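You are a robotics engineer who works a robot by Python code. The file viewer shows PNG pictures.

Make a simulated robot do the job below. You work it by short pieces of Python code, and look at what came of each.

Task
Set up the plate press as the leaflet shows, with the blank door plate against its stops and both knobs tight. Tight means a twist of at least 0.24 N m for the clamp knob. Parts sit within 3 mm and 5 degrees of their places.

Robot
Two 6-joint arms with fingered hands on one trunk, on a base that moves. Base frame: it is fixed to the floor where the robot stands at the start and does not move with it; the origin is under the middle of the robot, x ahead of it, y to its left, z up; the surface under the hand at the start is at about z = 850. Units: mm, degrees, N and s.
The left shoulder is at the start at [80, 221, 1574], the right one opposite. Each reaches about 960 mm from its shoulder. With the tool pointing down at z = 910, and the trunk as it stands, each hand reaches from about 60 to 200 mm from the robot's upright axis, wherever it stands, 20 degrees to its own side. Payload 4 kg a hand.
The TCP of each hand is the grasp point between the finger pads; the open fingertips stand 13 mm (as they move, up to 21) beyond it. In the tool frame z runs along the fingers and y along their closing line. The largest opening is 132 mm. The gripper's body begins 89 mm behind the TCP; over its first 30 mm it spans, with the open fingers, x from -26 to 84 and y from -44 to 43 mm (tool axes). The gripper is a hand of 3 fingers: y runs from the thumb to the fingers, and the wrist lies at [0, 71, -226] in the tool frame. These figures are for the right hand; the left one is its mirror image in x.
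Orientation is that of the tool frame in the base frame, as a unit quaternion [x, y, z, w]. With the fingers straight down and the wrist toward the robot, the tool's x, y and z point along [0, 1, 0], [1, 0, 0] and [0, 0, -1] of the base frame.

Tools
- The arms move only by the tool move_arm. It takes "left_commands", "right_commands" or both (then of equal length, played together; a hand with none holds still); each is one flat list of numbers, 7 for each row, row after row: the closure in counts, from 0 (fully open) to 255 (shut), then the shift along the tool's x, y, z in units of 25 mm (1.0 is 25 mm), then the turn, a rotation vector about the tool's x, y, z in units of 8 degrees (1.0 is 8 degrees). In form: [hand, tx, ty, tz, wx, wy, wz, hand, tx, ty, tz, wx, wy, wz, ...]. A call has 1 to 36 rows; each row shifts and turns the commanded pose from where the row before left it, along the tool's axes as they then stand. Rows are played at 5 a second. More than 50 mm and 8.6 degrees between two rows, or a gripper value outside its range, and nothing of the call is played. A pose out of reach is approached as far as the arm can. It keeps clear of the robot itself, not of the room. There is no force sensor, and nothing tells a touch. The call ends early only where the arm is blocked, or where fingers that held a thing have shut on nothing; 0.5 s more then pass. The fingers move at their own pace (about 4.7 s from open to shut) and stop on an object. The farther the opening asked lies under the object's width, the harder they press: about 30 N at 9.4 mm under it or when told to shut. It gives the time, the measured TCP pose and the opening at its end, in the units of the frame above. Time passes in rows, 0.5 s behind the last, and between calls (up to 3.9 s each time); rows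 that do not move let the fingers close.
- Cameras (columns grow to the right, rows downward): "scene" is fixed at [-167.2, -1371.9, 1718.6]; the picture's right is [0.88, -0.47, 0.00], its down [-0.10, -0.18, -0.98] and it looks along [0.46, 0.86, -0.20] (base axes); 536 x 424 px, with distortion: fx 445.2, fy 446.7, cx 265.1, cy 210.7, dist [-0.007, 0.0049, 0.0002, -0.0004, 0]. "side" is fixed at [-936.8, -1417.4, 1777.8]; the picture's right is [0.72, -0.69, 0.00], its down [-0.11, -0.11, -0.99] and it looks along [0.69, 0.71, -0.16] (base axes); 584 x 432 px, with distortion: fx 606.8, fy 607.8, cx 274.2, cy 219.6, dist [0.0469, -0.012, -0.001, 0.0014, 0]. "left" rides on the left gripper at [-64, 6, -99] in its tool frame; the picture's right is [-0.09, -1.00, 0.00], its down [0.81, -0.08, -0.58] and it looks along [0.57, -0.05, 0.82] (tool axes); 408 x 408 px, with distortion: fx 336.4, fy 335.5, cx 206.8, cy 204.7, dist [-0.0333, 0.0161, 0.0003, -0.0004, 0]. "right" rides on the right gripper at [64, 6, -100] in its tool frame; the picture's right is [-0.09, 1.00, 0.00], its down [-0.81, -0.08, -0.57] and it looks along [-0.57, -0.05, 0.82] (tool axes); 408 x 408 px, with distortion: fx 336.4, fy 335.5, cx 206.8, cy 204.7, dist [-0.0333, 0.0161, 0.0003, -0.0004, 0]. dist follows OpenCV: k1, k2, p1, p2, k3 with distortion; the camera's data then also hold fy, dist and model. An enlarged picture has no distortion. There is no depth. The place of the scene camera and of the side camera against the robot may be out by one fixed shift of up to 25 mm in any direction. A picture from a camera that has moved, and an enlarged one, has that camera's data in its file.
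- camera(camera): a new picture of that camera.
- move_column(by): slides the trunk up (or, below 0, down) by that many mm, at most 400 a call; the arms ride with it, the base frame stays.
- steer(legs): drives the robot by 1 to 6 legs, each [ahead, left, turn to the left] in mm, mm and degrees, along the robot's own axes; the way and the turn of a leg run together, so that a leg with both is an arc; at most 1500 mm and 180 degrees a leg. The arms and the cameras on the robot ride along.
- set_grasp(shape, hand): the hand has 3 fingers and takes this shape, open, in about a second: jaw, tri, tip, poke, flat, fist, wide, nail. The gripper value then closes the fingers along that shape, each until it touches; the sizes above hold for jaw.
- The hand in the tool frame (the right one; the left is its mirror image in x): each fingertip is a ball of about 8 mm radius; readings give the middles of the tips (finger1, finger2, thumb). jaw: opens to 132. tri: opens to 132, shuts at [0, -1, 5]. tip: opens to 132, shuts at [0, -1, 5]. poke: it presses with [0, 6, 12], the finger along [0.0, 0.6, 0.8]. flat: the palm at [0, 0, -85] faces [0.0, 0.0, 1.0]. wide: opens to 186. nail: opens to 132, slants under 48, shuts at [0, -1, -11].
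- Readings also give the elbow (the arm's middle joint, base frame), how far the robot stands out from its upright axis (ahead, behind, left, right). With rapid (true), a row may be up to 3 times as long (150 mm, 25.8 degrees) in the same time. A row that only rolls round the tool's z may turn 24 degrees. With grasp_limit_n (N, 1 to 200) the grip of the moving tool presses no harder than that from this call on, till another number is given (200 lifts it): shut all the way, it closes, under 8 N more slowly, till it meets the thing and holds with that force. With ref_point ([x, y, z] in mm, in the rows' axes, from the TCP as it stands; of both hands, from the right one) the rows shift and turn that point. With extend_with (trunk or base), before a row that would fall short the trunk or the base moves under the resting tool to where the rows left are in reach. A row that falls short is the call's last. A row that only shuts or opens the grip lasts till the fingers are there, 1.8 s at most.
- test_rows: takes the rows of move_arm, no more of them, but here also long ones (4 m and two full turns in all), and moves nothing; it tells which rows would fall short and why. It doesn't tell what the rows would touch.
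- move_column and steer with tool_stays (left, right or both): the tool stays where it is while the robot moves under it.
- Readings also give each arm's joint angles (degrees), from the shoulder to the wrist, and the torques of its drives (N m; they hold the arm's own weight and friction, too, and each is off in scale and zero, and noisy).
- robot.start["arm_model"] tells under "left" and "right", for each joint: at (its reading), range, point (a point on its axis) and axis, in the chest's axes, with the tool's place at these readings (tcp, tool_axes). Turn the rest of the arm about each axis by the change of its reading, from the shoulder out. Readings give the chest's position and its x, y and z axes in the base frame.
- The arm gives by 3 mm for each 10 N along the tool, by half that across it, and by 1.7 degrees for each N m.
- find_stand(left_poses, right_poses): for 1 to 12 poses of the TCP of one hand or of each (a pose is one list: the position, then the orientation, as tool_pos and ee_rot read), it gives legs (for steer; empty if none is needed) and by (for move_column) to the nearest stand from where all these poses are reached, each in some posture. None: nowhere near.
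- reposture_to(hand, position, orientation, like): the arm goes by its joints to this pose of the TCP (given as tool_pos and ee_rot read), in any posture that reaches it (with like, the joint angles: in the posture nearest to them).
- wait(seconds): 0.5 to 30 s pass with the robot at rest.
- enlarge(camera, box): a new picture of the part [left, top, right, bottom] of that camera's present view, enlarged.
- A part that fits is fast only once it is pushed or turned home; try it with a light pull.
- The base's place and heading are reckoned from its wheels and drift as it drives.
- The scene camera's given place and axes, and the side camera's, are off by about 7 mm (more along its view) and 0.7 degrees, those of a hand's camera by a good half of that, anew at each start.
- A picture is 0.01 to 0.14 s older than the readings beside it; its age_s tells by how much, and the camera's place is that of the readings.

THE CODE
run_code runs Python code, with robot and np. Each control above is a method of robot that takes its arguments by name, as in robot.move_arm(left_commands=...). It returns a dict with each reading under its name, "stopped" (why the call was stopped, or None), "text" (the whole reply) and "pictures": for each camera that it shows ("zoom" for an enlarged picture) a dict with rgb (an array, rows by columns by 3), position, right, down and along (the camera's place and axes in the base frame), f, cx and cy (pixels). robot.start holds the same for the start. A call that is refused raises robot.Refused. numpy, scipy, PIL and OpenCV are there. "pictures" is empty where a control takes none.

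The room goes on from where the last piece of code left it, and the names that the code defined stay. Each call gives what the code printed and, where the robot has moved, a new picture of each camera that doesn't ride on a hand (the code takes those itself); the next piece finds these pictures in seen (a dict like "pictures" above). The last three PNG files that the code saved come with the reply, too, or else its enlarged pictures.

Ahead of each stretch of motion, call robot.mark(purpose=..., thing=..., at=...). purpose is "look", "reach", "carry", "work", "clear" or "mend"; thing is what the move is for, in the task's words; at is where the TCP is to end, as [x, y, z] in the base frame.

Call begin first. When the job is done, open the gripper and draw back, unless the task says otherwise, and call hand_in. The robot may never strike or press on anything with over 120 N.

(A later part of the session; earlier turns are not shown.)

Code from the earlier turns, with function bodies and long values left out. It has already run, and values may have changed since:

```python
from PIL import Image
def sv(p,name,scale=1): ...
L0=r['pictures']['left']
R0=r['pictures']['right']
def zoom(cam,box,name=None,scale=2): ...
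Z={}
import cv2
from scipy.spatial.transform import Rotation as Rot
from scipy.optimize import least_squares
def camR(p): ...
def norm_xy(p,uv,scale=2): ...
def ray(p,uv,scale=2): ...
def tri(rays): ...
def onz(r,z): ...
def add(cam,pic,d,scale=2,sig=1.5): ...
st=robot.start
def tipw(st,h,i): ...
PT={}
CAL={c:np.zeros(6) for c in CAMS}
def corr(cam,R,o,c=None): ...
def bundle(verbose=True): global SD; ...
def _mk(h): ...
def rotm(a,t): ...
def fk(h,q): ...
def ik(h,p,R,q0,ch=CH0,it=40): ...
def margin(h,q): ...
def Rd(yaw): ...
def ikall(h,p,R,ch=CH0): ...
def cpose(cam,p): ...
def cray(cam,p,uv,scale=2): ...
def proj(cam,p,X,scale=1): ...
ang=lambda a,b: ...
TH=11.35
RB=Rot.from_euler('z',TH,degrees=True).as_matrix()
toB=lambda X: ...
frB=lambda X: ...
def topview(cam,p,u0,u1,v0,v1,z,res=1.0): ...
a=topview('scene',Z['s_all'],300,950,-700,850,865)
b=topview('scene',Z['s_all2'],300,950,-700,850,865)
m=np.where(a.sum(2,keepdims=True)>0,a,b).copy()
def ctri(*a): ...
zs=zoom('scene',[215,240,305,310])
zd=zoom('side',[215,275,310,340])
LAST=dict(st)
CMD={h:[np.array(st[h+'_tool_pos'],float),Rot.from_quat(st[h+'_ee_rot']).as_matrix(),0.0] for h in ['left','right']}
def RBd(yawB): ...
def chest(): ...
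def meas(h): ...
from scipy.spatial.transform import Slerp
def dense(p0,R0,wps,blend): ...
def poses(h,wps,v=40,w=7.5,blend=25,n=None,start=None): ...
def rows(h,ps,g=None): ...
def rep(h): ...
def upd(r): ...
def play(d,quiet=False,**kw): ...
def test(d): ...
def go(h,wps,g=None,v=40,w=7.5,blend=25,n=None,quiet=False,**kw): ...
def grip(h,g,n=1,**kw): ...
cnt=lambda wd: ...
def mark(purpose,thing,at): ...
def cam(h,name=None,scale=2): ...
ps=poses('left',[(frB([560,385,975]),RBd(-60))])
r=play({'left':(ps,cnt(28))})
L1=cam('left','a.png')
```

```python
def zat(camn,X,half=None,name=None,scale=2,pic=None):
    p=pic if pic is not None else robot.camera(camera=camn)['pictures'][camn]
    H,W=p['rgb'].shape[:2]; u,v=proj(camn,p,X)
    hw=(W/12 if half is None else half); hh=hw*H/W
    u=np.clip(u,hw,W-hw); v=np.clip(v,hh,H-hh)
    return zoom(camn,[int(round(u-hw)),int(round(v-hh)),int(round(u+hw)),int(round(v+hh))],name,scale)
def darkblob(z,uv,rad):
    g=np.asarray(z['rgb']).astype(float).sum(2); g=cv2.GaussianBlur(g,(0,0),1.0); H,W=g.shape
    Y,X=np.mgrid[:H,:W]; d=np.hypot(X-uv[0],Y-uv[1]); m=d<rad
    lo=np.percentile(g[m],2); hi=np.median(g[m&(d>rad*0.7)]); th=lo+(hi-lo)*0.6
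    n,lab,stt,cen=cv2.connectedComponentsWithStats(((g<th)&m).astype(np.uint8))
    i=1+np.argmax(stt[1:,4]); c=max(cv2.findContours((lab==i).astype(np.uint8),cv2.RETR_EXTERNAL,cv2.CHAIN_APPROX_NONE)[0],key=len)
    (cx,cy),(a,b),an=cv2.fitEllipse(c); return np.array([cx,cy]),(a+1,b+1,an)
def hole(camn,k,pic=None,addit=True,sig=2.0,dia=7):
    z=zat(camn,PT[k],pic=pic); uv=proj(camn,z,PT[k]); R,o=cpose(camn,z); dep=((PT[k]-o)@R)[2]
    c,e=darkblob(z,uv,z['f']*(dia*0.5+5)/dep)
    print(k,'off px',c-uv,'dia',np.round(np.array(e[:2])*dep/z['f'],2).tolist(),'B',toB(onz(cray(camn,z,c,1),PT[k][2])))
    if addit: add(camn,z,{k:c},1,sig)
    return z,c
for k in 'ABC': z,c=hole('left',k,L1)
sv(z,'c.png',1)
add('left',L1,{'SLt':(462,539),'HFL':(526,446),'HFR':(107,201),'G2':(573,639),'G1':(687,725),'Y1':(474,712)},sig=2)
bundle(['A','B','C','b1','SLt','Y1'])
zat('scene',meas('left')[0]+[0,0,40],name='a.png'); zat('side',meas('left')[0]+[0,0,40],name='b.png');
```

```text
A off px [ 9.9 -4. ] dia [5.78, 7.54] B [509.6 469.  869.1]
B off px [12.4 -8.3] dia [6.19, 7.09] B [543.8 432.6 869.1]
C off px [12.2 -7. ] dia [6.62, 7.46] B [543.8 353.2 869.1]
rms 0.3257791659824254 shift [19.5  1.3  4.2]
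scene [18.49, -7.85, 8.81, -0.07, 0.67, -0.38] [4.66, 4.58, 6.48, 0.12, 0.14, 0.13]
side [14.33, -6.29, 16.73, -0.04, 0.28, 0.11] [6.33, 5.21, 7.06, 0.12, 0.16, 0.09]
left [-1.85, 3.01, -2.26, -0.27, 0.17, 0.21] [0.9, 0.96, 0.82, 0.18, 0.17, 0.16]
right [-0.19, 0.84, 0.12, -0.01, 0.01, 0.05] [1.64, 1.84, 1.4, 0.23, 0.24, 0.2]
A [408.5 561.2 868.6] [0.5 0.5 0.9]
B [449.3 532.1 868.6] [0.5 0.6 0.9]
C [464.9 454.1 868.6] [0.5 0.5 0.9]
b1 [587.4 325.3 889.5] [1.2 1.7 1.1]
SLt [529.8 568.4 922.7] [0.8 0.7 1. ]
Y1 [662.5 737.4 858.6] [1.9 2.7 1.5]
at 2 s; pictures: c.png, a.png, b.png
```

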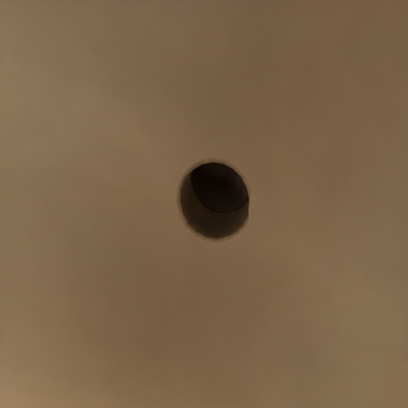

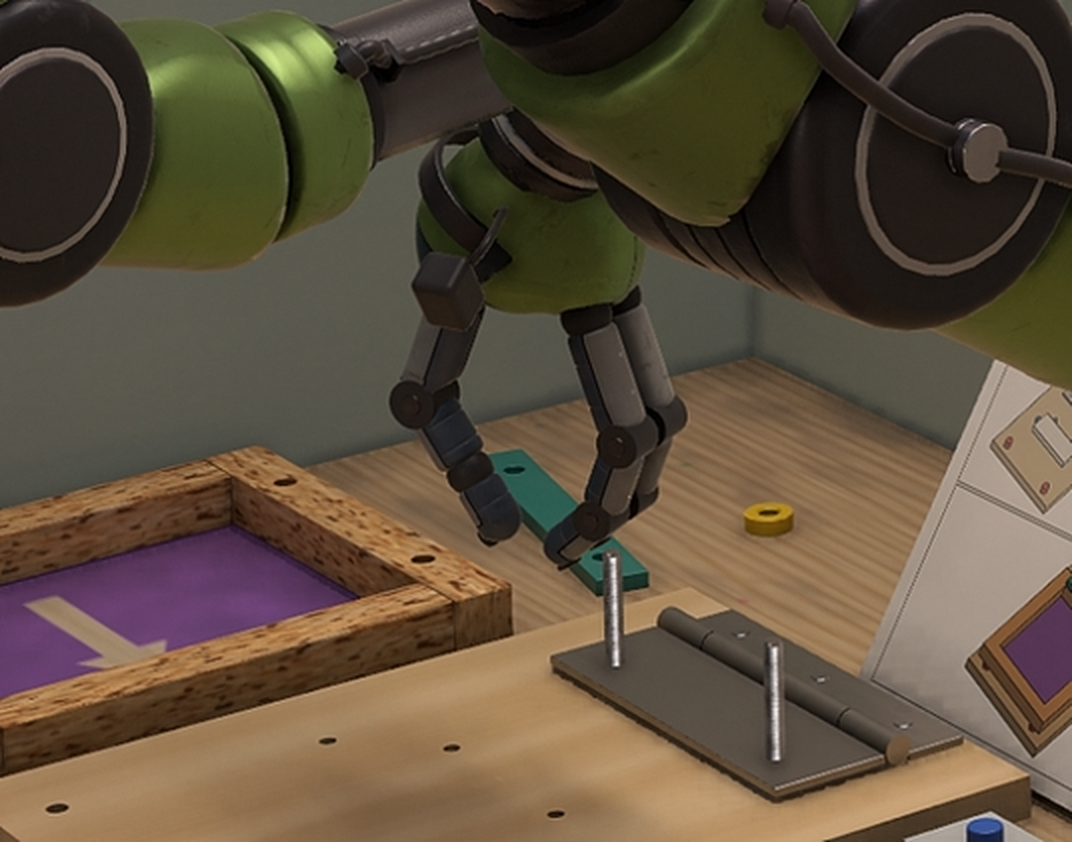

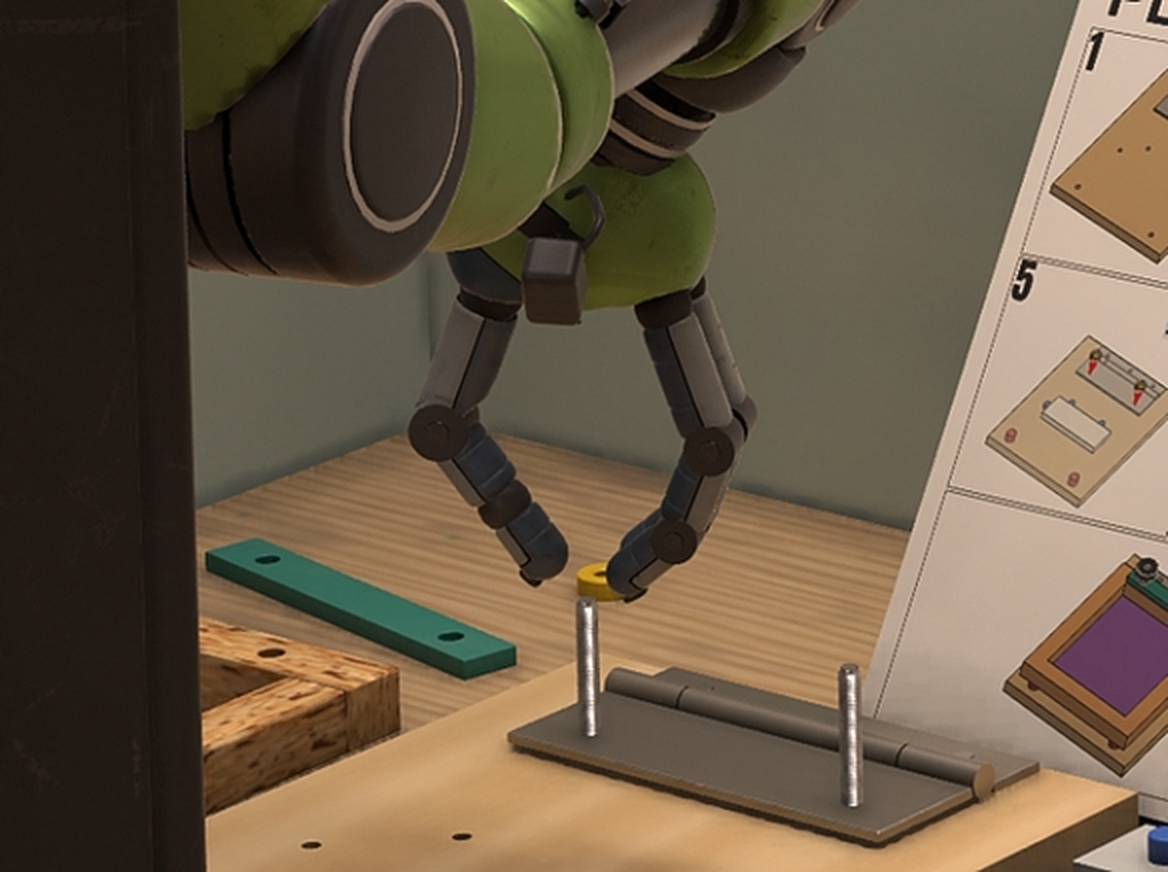

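```python
Rp=RBd(-90)
tgt=PT['b1']-Rp@np.array([0,2.5,0])+[0,0,24]
go('left',[(frB([610,260,965]),RBd(-85)),(tgt,Rp)],blend=40)
L2=cam('left','a.png')
z2=zat('left',PT['b1'],name='b.png',pic=L2)
print(proj('left',z2,PT['b1'],2))
zs2=zat('side',PT['b1']+[0,0,30],name='c.png')
```

```text
left t 4.8 B [639.8 202.6 912.3] err [-0.2 -3.3 -1.2] rot [0.25, 0.21, -0.1] w 28.0 stop None
    tips [[-11.7, 22.8, 5.5], [12.1, 22.2, 4.7], [-0.1, -22.6, 3.4]] q [3.7, 25.0, 0.0, 52.8, -40.0, -85.4, -76.3] tq [-0.54, 16.55, -0.45, 7.88, -0.48, -0.15, 0.09] ch [4.4, 0.6, 1573.4]
[404.9 410. ]
at 5 s; pictures: scene, side, a.png, b.png, c.png
```

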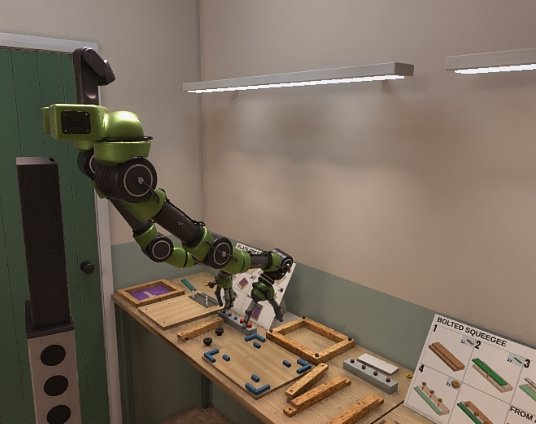

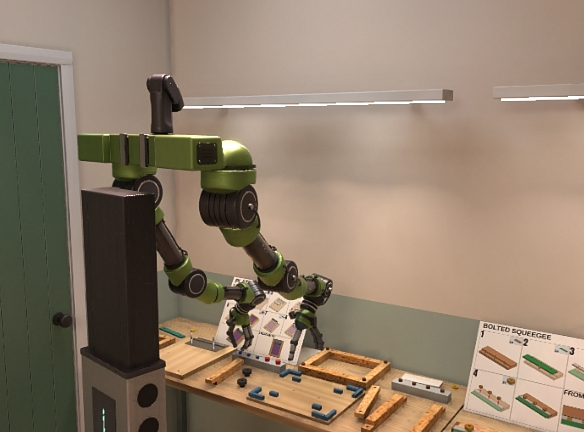

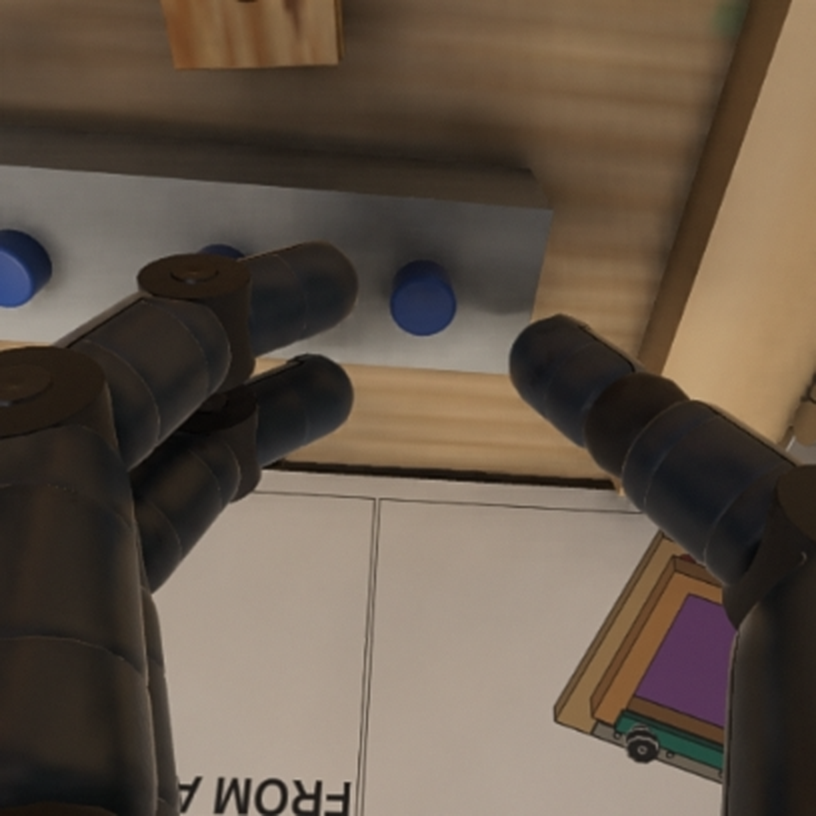

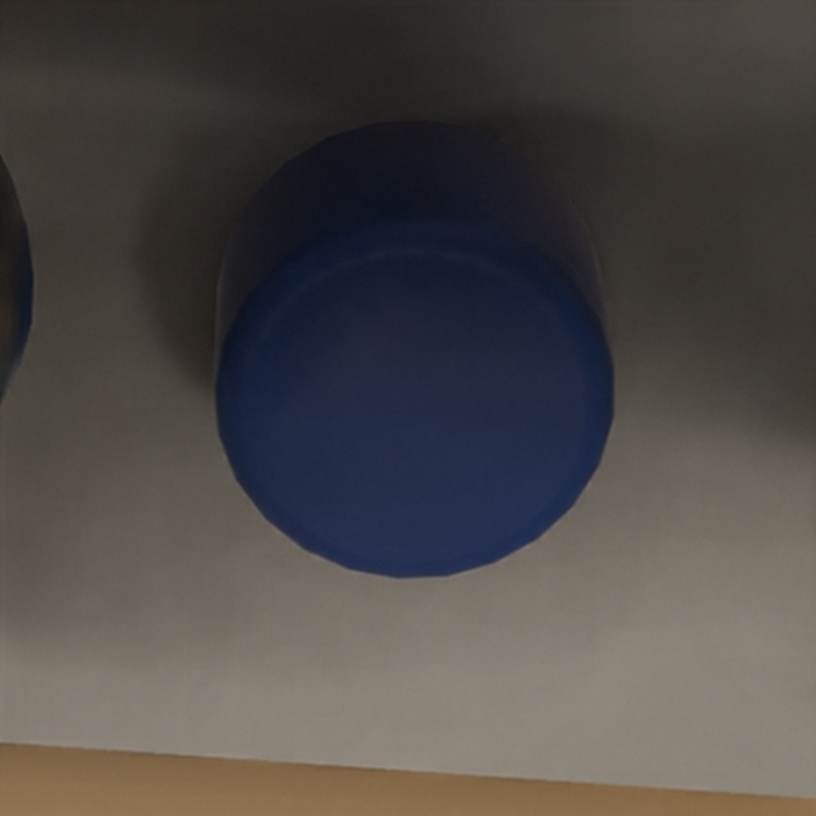

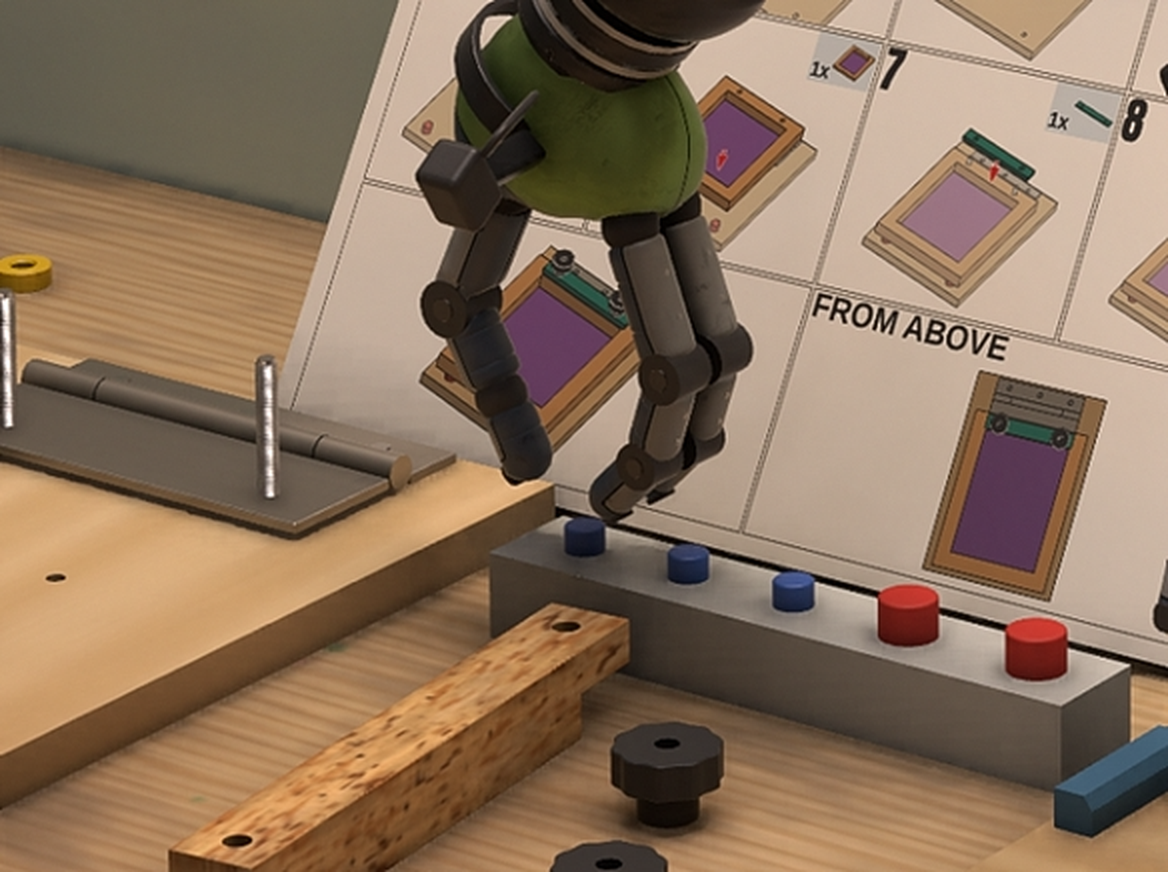

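```python
MOUNT={}
for h,p in (('left',L0),('right',R0)):
    Rt=Rot.from_quat(st[h+'_ee_rot']).as_matrix(); MOUNT[h]=(Rt.T@(p['position']-np.array(st[h+'_tool_pos'])),Rt.T@camR(p))
    print(MOUNT[h][0])
def toolof(h,p):
    Rt=camR(p)@MOUNT[h][1].T; return p['position']-Rt@MOUNT[h][0],Rt
r=robot.camera(camera='left'); print(r.keys()); L2b=r['pictures']['left']
print(toB(toolof('left',L2)[0]),toB(toolof('left',z2)[0]),toB(toolof('left',L2b)[0]),toB(CMD['left'][0]))
print(toB(toolof('left',L1)[0]),toB(toolof('left',z)[0]))
z2=zat('left',PT['b1'],name='b.png',pic=L2b); print(proj('left',z2,PT['b1'],2))
z3=zoom('left',[130,95,300,265],'a.png')
pt,Rt=toolof('left',z3)
for t in LAST['left_fingertips']: print(proj('left',z3,pt+Rt@t,2))
```

```text
[-64.4   7.3 -97.6]
[ 66.3   5.5 -98.6]
dict_keys(['stopped', 'text', 'taken', 'pictures'])
[640.3 204.3 913. ] [640.3 204.3 913. ] [640.3 204.3 913. ] [640.  205.8 913.5]
[559.6 386.7 975.4] [559.6 386.7 975.4]
[404.9 410. ]
[107.1 232.9]
[114.5 509.1]
[696.9 430.7]
at 5 s; pictures: b.png, a.png
```

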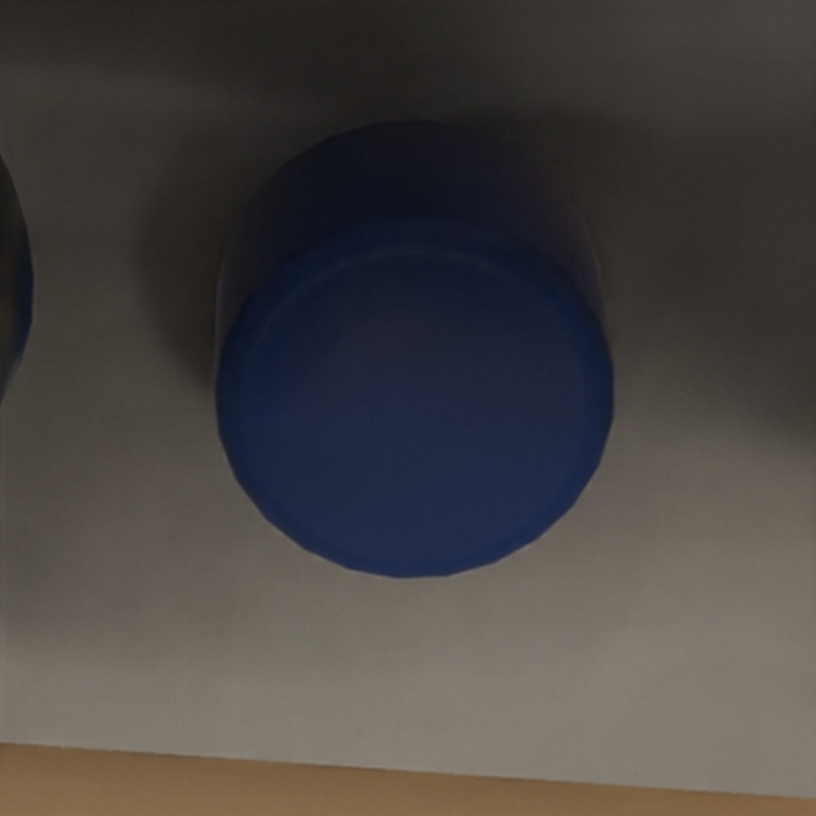

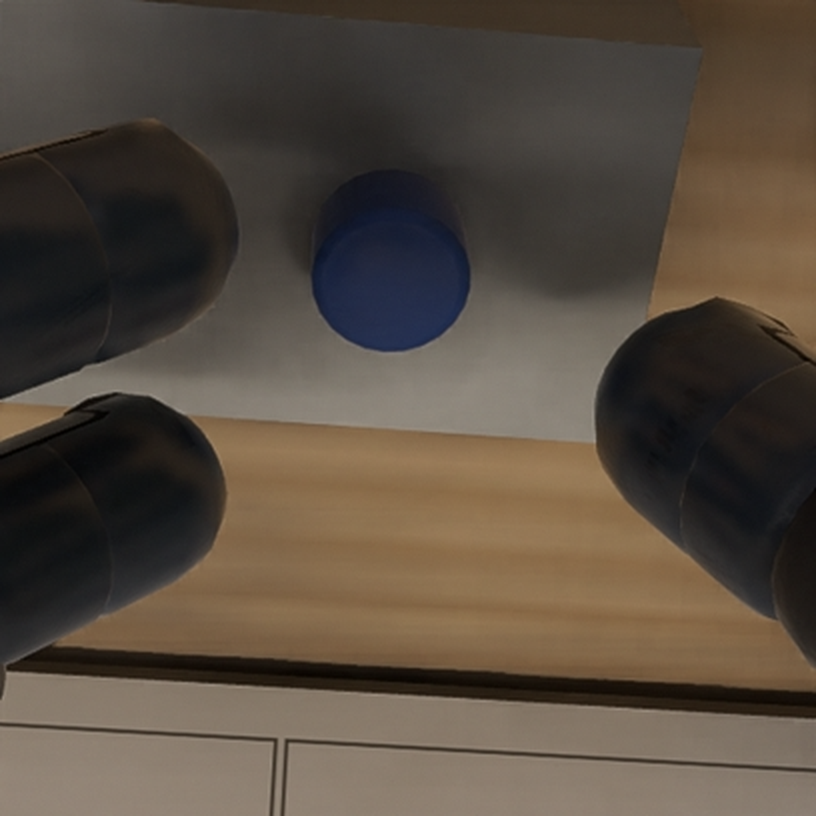

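```python
r=upd(robot.wait(seconds=0.5)); rep('left'); print(LAST['chest axes'],LAST['right_tool_pos'])
p=cam('left'); pt,Rt=meas('left'); print(np.round(Rt.T@(p['position']-pt),2).tolist(), p['position'],L2['position'])
print(np.round(np.degrees(Rot.from_matrix(MOUNT['left'][1].T@Rt.T@camR(p)).as_rotvec()),2).tolist())
p=cam('right'); pt,Rt=meas('right'); print(np.round(Rt.T@(p['position']-pt),2).tolist(), p['position'],R0['position'])
```

```text
left t 5.3 B [639.5 202.7 912.4] err [-0.5 -3.1 -1.1] rot [0.25, 0.21, -0.1] w 28.0 stop None
    tips [[-11.7, 22.8, 5.5], [12.1, 22.2, 4.7], [-0.1, -22.6, 3.4]] q [3.7, 25.0, 0.0, 52.9, -40.0, -85.5, -76.4] tq [-2.01, 16.51, -0.8, 7.25, -0.58, -0.13, 0.11] ch [4.2, 0.6, 1573.4]
[[1.0, 0.0, -0.0033], [0.0, 1.0, -0.0007], [0.0033, 0.0007, 1.0]] [589.2, -28.2, 986.3]
[-63.71, 5.42, -98.4] [ 526.1  306.5 1011. ] [ 526.4  306.4 1010.9]
[0.09, -0.03, -0.2]
[66.45, 5.67, -98.51] [ 595.1   38.1 1084.9] [ 594.9   38.4 1085.3]
at 5 s; pictures: scene, side
```

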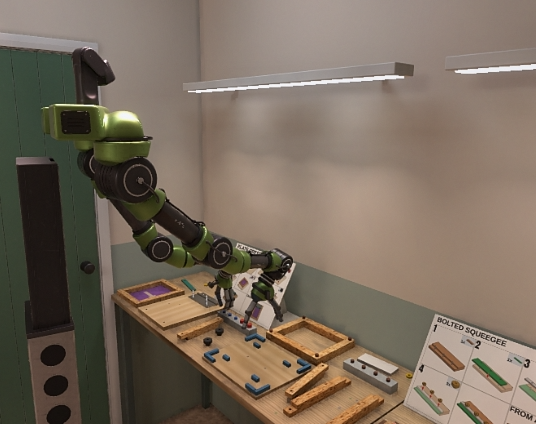

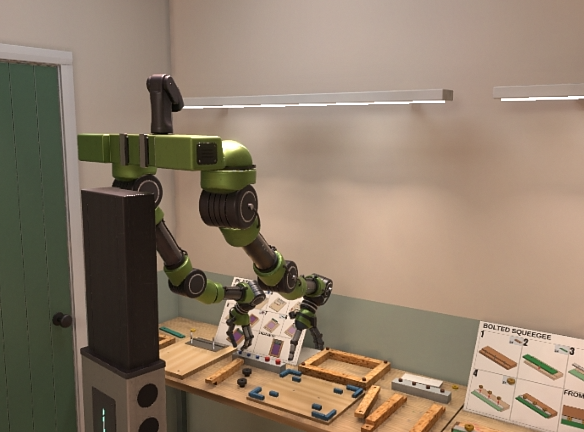

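```python
HE={}
Rc,oc=corr('left',MOUNT['left'][1],MOUNT['left'][0]); HE['left']=[Rc,oc]
def tray(h,p,uv,scale=2):
    R,o=HE[h]; d=R@np.r_[norm_xy(p,uv,scale),1]; return o,d/np.linalg.norm(d)
TIPOBS={'left':[],'right':[]}
def addtip(h,p,tip,pts,rad,scale=2):
    for uv in pts: TIPOBS[h].append((np.array(tip,float),norm_xy(p,uv,scale),rad))
def fit_he(h,prior=None):
    R,o0=HE[h]; o0=o0 if prior is None else prior
    def res(x):
        out=[]
        for tip,n,rad in TIPOBS[h]:
            d=R@np.r_[n,1]; d/=np.linalg.norm(d); out.append((np.linalg.norm(np.cross(tip-x[:3],d))-x[3+rad])/0.3)
        return np.r_[out,(x[:3]-o0)/1.2,(x[3]-8)/0.5,(x[4]-8.7)/0.5]
    s=least_squares(res,np.r_[o0,8,8.7]); print(np.round(s.x,2).tolist(),o0,np.round(s.fun,1)); HE[h][1]=s.x[:3]
addtip('left',z3,[-12,22.4,5],[(238,232),(228,185),(200,147),(230,278),(205,313)],0)
addtip('left',z3,[12,22.4,5],[(227,497),(215,450),(185,415),(218,540),(190,572)],0)
addtip('left',z3,[0,-22.8,3.5],[(595,420),(607,365),(640,327),(605,465)],1)
fit_he('left')
def wray(h,p,uv,scale=2,pose=None):
    pt,Rt=meas(h) if pose is None else pose; o,d=tray(h,p,uv,scale); return pt+Rt@o,Rt@d
def wproj(h,p,X,scale=2,pose=None):
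    pt,Rt=meas(h) if pose is None else pose
    q=dict(p); R=Rt@HE[h][0]; q.update(position=pt+Rt@HE[h][1],right=R[:,0],down=R[:,1],along=R[:,2]); CAL['none']=np.zeros(6)
    return proj('none',q,X,scale)
def circ(P):
    P=np.array(P); A=np.c_[2*P[:,:2],np.ones(len(P))]; s=np.linalg.lstsq(A,(P[:,:2]**2).sum(1),rcond=None)[0]
    return np.r_[s[:2],P[:,2].mean()],2*np.sqrt(s[2]+s[0]**2+s[1]**2)
pts=[(216,400),(614,400),(415,577),(265,520),(565,515),(330,562),(495,560)]
for zz in (887,889,891):
    c,d=circ([onz(wray('left',z2,uv),zz) for uv in pts]); print(toB(c),d, meas('left')[1].T@(c-meas('left')[0]))
print(toB(PT['b1']))
for zz in (879,880,881,882): print(toB(onz(wray('left',z2,(410,120)),zz)), toB(onz(wray('left',z3,(701,48)),zz)),toB(PT['RkFL']))
```

```text
[-62.99, 10.03, -102.41, 8.07, 8.9] [ -63.1    9.  -101.2] [-0.3 -0.7 -1.2  0.6  0.9  0.2  0.2  0.5  0.3 -0.5 -0.4  0.7  1.  -1.   0.1  0.8 -1.   0.1  0.4]
[640.5 201.3 887. ] 14.063748746866668 [ 1.1  1.5 25.4]
[639.5 201.2 889. ] 13.843978214862313 [ 0.1  1.7 23.4]
[638.5 201.  891. ] 13.624207682888475 [-0.9  1.8 21.4]
[640.  203.3 889.5]
[633.3 200.6 879. ] [620.  226.2 879. ] [620.3 228.  881.1]
[632.9 200.5 880. ] [619.7 226.  880. ] [620.3 228.  881.1]
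[632.5 200.5 881. ] [619.4 225.7 881. ] [620.3 228.  881.1]
[632.1 200.4 882. ] [619.1 225.5 882. ] [620.3 228.  881.1]
at 5 s; pictures: none, as the robot has not moved
```

```python
def rel(h,dB,g=None,v=12,R=None,**kw): return go(h,[(CMD[h][0]+frB(dB),R)],g,v=v,**kw)
def to(h,B,g=None,v=12,**kw): return rel(h,np.array(B,float)-toB(meas(h)[0]),g,v,**kw)
mark('reach','blue stop',frB([640,203.7,893.5]))
to('left',[640,203.7,893.5],cnt(22),v=10)
grip('left',255,1,grasp_limit_n=15)
z3=zoom('left',[130,95,300,265],'a.png')
zat('side',PT['b1']+[0,0,30],name='b.png');
```

```text
left t 6.6 B [639.2 203.5 895.8] err [-1.2 -3.3  1.2] rot [0.26, 0.32, -0.1] w 21.6 stop None
    tips [[-11.9, 19.2, 5.8], [13.2, 18.7, 5.2], [0.3, -19.4, 4.1]] q [3.8, 26.4, 0.0, 47.5, -40.3, -82.4, -73.8] tq [-1.4, 17.32, -0.73, 7.56, -0.52, -0.04, 0.12] ch [4.2, 0.6, 1573.4]
left t 8.3 B [639.4 203.2 896.1] err [-1.1 -3.6  1.5] rot [0.25, 0.21, -0.1] w 5.2 stop None
    tips [[-12.1, 6.5, 3.9], [12.4, 8.7, 5.2], [0.5, -10.6, 2.6]] q [3.8, 26.4, 0.0, 47.5, -40.2, -82.4, -73.9] tq [-1.45, 17.06, -1.09, 8.34, -0.56, -0.02, 0.18] ch [4.1, 0.5, 1573.4]
at 8 s; pictures: scene, side, a.png, b.png
```

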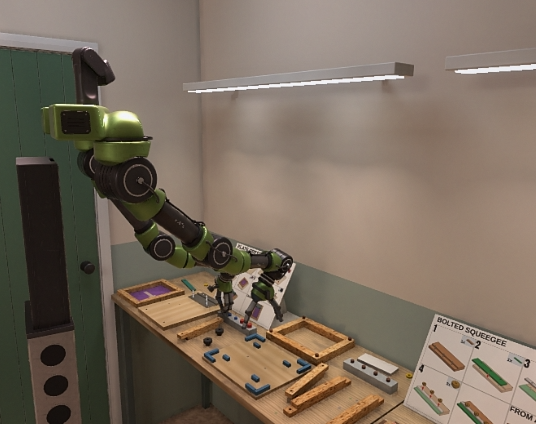

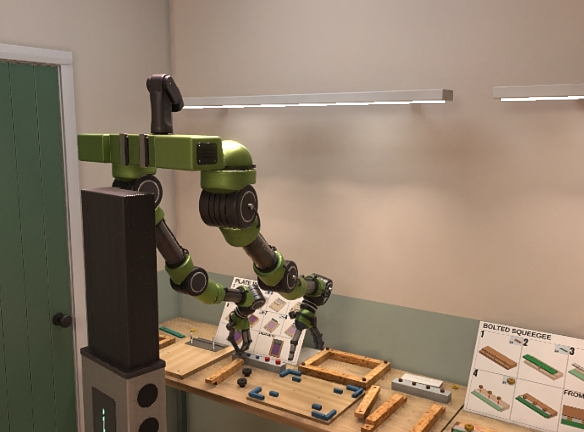

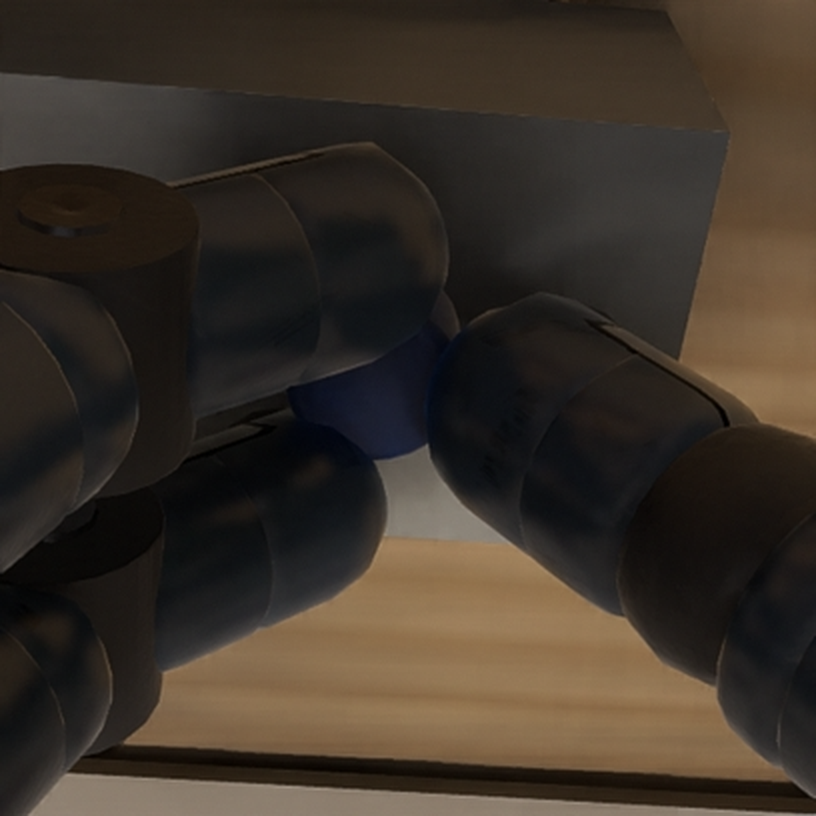

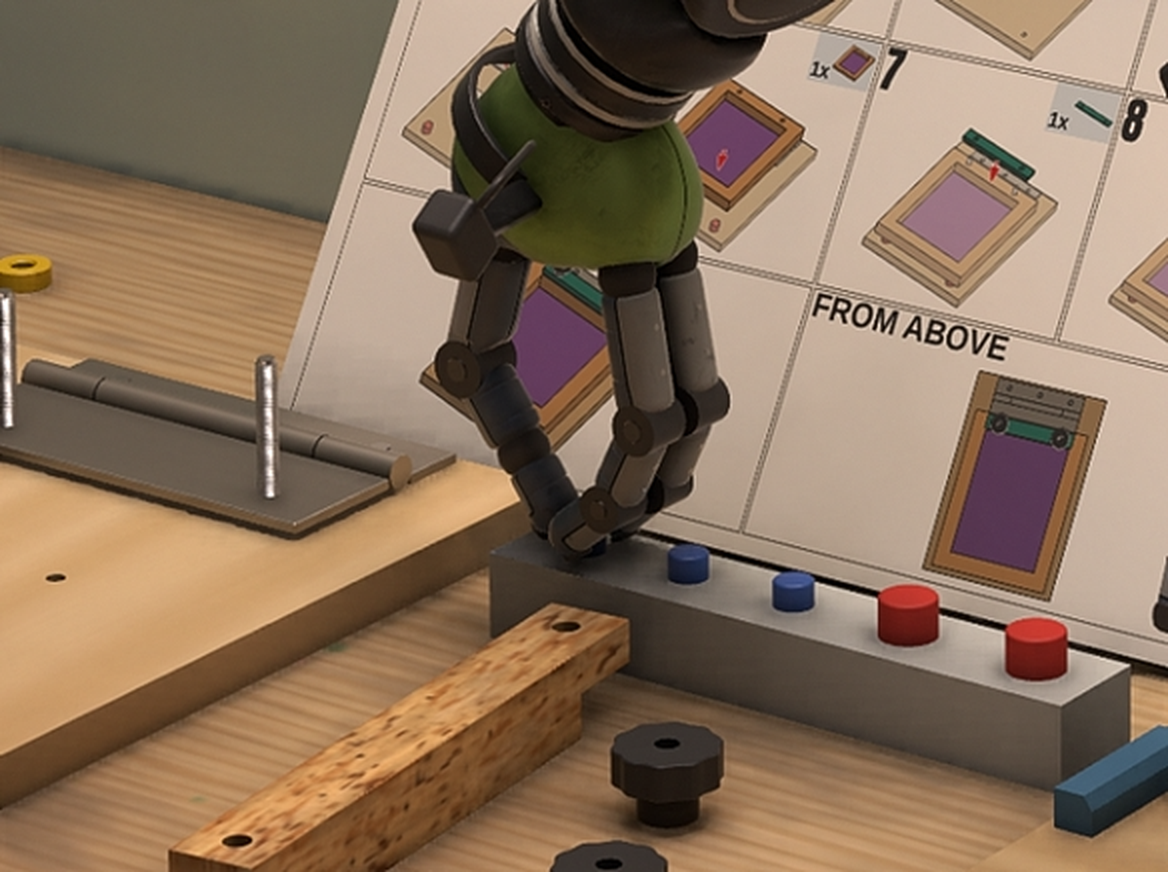

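```python
mark('carry','blue stop',PT['A']+[0,0,15])
rel('left',[0,0,8],v=6)
z3=zoom('left',[130,95,300,265],'a.png')
def crop(camn,X,name,half=45,k=8):
    z=zat(camn,X); u,v=proj(camn,z,X); u=int(u);v=int(v)
    im=Image.fromarray(np.asarray(z['rgb']).astype(np.uint8)).crop((u-half,v-half,u+half,v+half)).resize((2*half*k,2*half*k),Image.BICUBIC)
    q=dict(z); q['cx']=z['cx']-(u-half); q['cy']=z['cy']-(v-half); q['im']=im
    if name: im.save(name)
    return q
def two(X,name='b.png',half=45,k=7):
    a=crop('scene',X,None,half,k); b=crop('side',X,None,half,k)
    im=np.hstack([np.array(a['im']),np.array(b['im'])]); im=(255*(im/255.)**0.7).astype(np.uint8); Image.fromarray(im).save(name); return a,b
two(PT['b1']);
```

```text
left t 9.7 B [639.8 205.  903.2] err [-0.7 -1.8  0.6] rot [0.25, 0.21, -0.1] w 1.8 stop None
    tips [[-12.3, 2.6, 3.1], [11.8, 5.1, 3.4], [-0.4, -4.3, 0.9]] q [3.9, 25.5, 0.0, 50.4, -40.1, -83.9, -75.1] tq [-1.58, 15.97, -0.93, 7.55, -0.39, -0.38, -0.05] ch [4.4, 0.7, 1573.4]
at 10 s; pictures: scene, side, a.png, b.png
```

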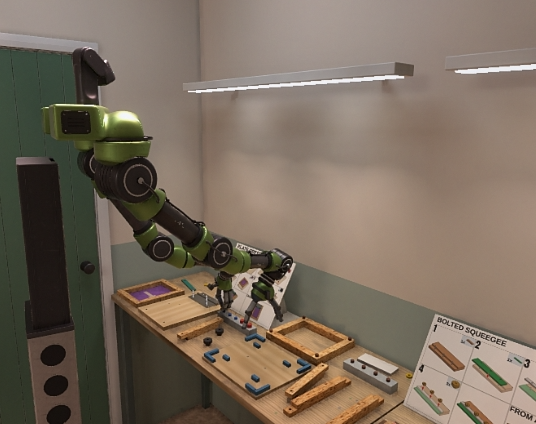

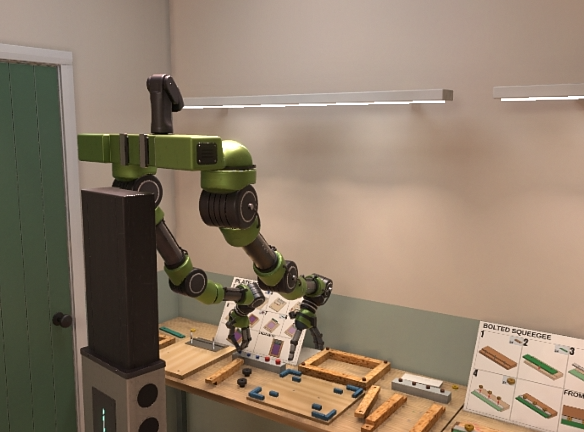

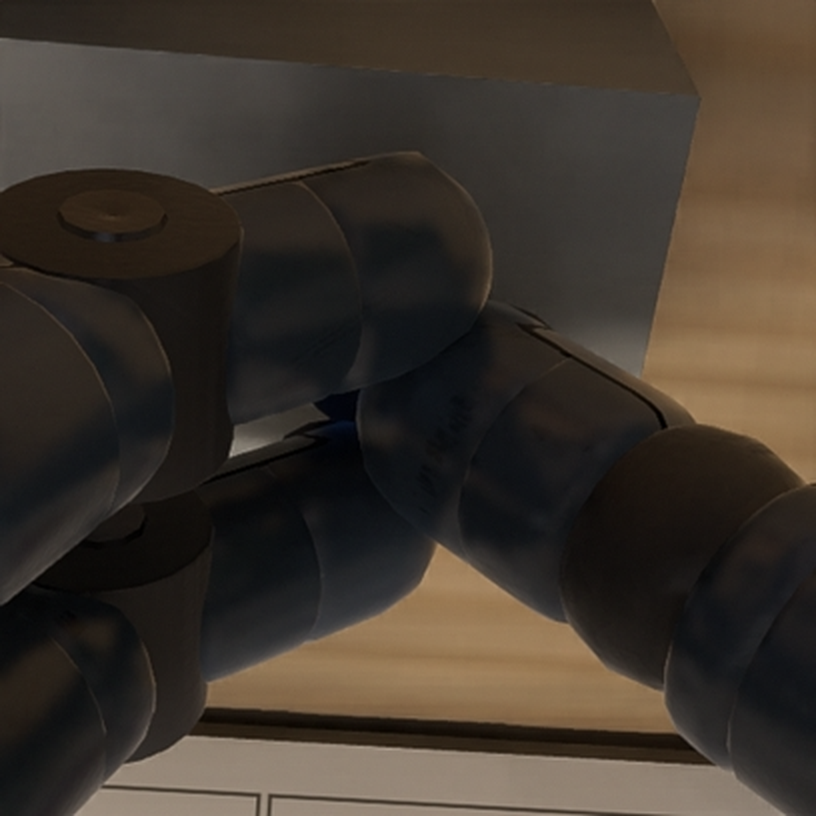

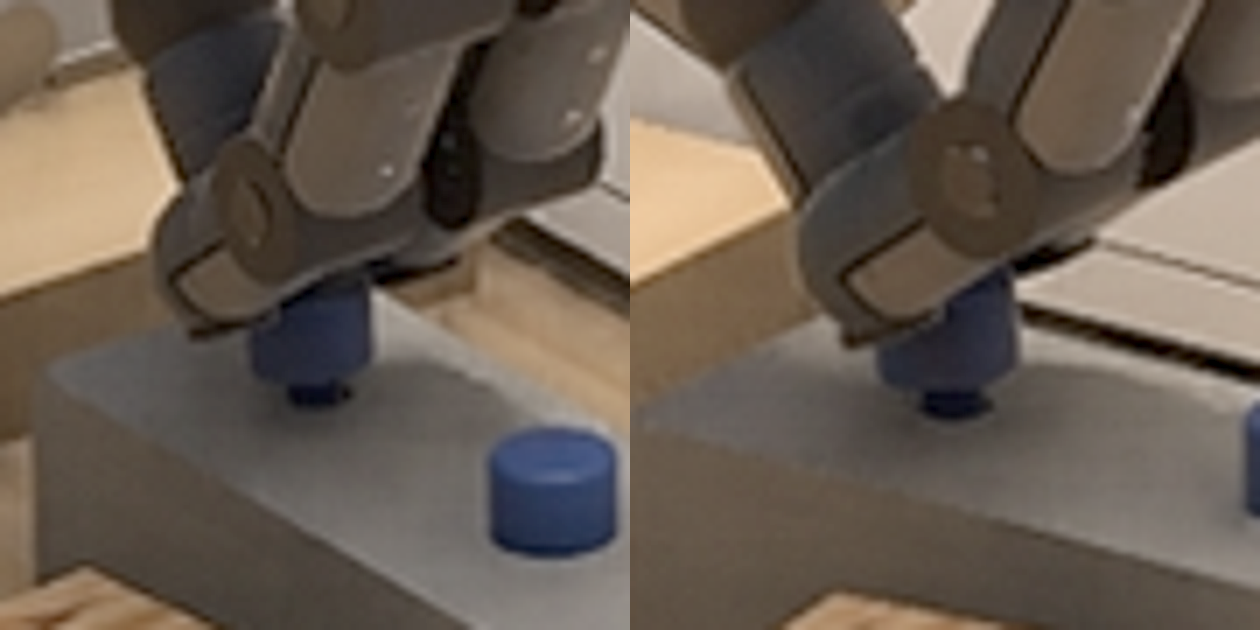

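```python
mark('mend','blue stop',frB([640,203.7,912]))
rel('left',[0,0,-4],v=6,quiet=True)
grip('left',cnt(24),1,quiet=True)
rel('left',[0,0,16],v=12,quiet=True)
r=upd(robot.set_grasp(shape='nail',hand='left')); print(r['text']); CMD['left'][2]=0
grip('left',cnt(26),1)
z3=zoom('left',[130,95,300,265],'a.png')
two(PT['b1']+[0,0,25],half=70,k=5);
```

```text
time: 13.5
left_tool_pos: [585.7, 326.9, 915.3]
left_ee_rot: [0.995, 0.098, -0.002, -0.002]
left_gripper_width: 131.2
left_shape: nail
left_fingertips: [[-11.6, 71.8, 6.3], [12.7, 71.9, 5.7], [-0.2, -74.3, 5.1]]
left_joint angles: [3.9, 24.6, 0.0, 53.8, -40.0, -85.8, -76.8]
left_joint torques: [-2.15, 16.83, -0.88, 7.37, -0.47, 0.02, 0.03]
left_elbow: [269.5, 236.1, 1248.7]
right_tool_pos: [589.3, -28.2, 986.4]
right_ee_rot: [0.708, 0.707, 0.0, -0.001]
right_gripper_width: 132.0
right_shape: jaw
right_fingertips: [[12.3, 73.7, 4.7], [-11.8, 73.8, 5.2], [0.1, -75.5, 3.9]]
right_joint angles: [-18.5, 42.5, 0.0, 35.3, 13.0, -115.7, 20.1]
right_joint torques: [-1.6, 21.83, 0.44, 6.18, 0.31, -0.37, 0.3]
right_elbow: [348.4, -133.9, 1322.9]
trunk travel left (down, up): [-826.0, 14.0]
robot x, y, heading: [2.5, 1.6, 0.0]
stands out: [723.0, 290.0, 413.0, 310.0]
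chest position: [4.2, 0.6, 1573.4]
chest axes: [[1.0, 0.0, -0.0033], [0.0, 1.0, -0.0007], [0.0033, 0.0007, 1.0]]
left t 15.8 B [638.6 205.2 915.3] err [-1.9 -1.6  0.7] rot [0.25, 0.21, -0.1] w 27.1 stop None
    tips [[-11.8, 21.1, -10.7], [12.0, 20.7, -10.7], [-0.5, -21.3, -13.1]] q [3.9, 24.6, 0.0, 53.8, -40.0, -85.8, -76.8] tq [-1.57, 17.13, -1.13, 7.7, -0.49, -0.05, 0.07] ch [4.2, 0.6, 1573.4]
at 16 s; pictures: scene, side, a.png, b.png
```

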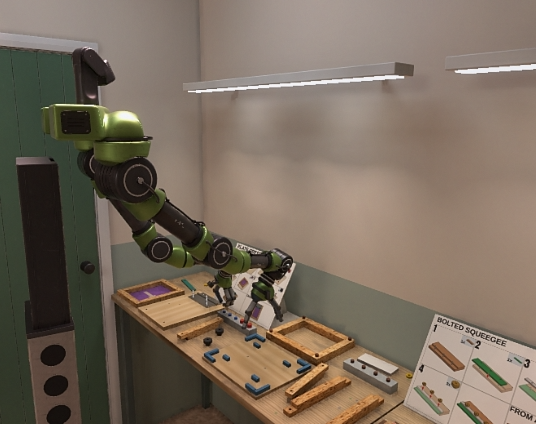

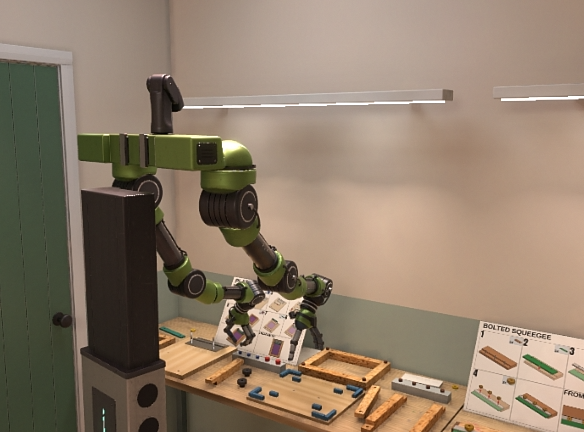

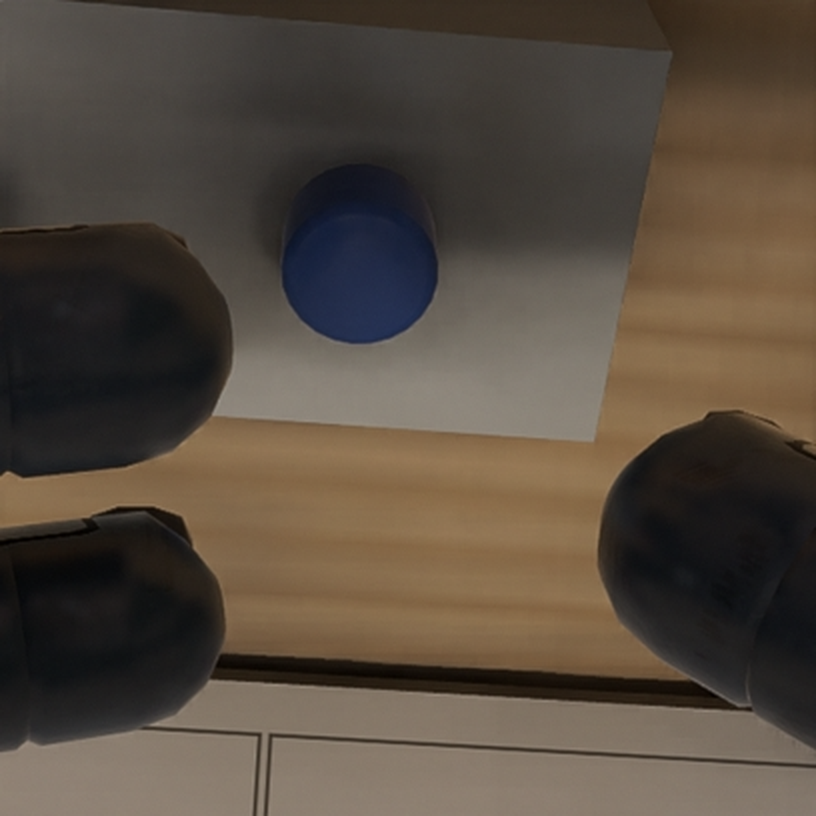

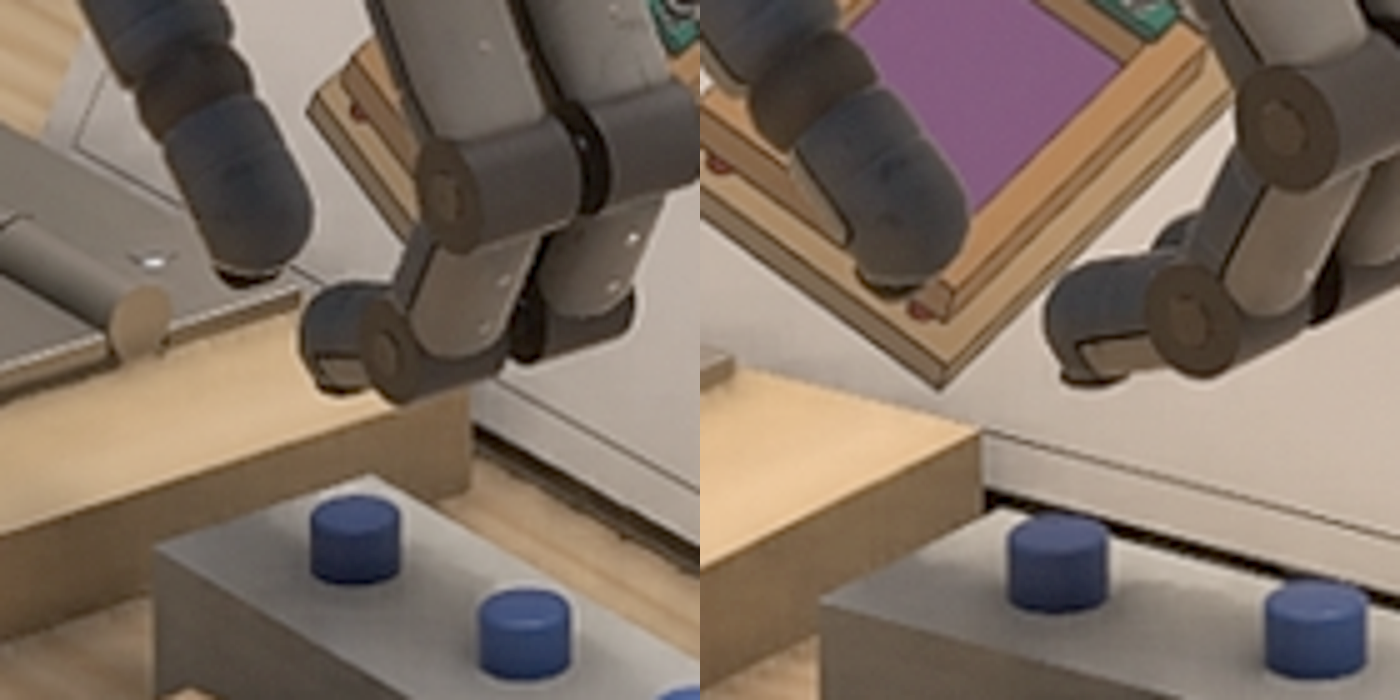

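```python
a,b=two(PT['b1']+[0,0,25],half=70,k=5)
def t2(a,b,ua,ub,k=5,W=700):
    x,e=tri([cray('scene',a,ua,k),cray('side',b,(ub[0]-W,ub[1]),k)]); return x
pt,Rt=meas('left')
for nm,ua,ub in [('knuckle',(380,348),(1180,316)),('pip',(447,195),(1290,125)),('b1',(356,517),(1059,538)),('b2',(525,612),(1316,603)),('thumb nail',(252,283),(897,297)),('thumb ball',(263,222),(912,230))]:
    x=t2(a,b,ua,ub); print(nm,toB(x),Rt.T@(x-pt))
def onplane(r,p0,n):
    o,d=r; return o+d*((p0-o)@n)/(d@n)
for nm,ub,xx in [('nail1',(1062,378),-12),('ball1',(1095,320),-12),('kn',(1180,316),-22),('knbot',(1195,380),-22)]:
    x=onplane(cray('side',b,(ub[0]-700,ub[1]),5),pt+Rt[:,0]*xx,Rt[:,0]); print(nm,Rt.T@(x-pt))
for t in LAST['left_fingertips']: print(proj('side',b,pt+Rt@t,5)+[700,0],proj('scene',a,pt+Rt@t,5))
zz=zoom('left',[110,160,210,260]); im=np.asarray(zz['rgb']); Image.fromarray((255*(im/255.)**0.5).astype(np.uint8)).resize((816,816)).save('a.png')
```

```text
knuckle [618.5 166.1 934.3] [-20.1  39.1 -19.1]
pip [616.9 146.7 964.8] [-21.8  58.4 -49.7]
b1 [639.2 202.6 889.2] [ 0.7  2.8 26.1]
b2 [639.6 160.2 889.3] [ 1.2 45.2 25.8]
thumb nail [639.8 229.9 916.9] [  1.1 -24.7  -1.5]
thumb ball [640.6 228.  926.7] [  2.  -22.8 -11.4]
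nail1 [-12.   13.3  -2.5]
ball1 [-12.   18.8 -11.7]
kn [-22.   40.6 -20. ]
knbot [-22.   43.  -11.8]
[1109.6  330.2] [356.1 347.1]
[1216.8  276.9] [487.2 305.3]
[908.8 222.2] [255.5 221.1]
at 16 s; pictures: b.png, a.png
```

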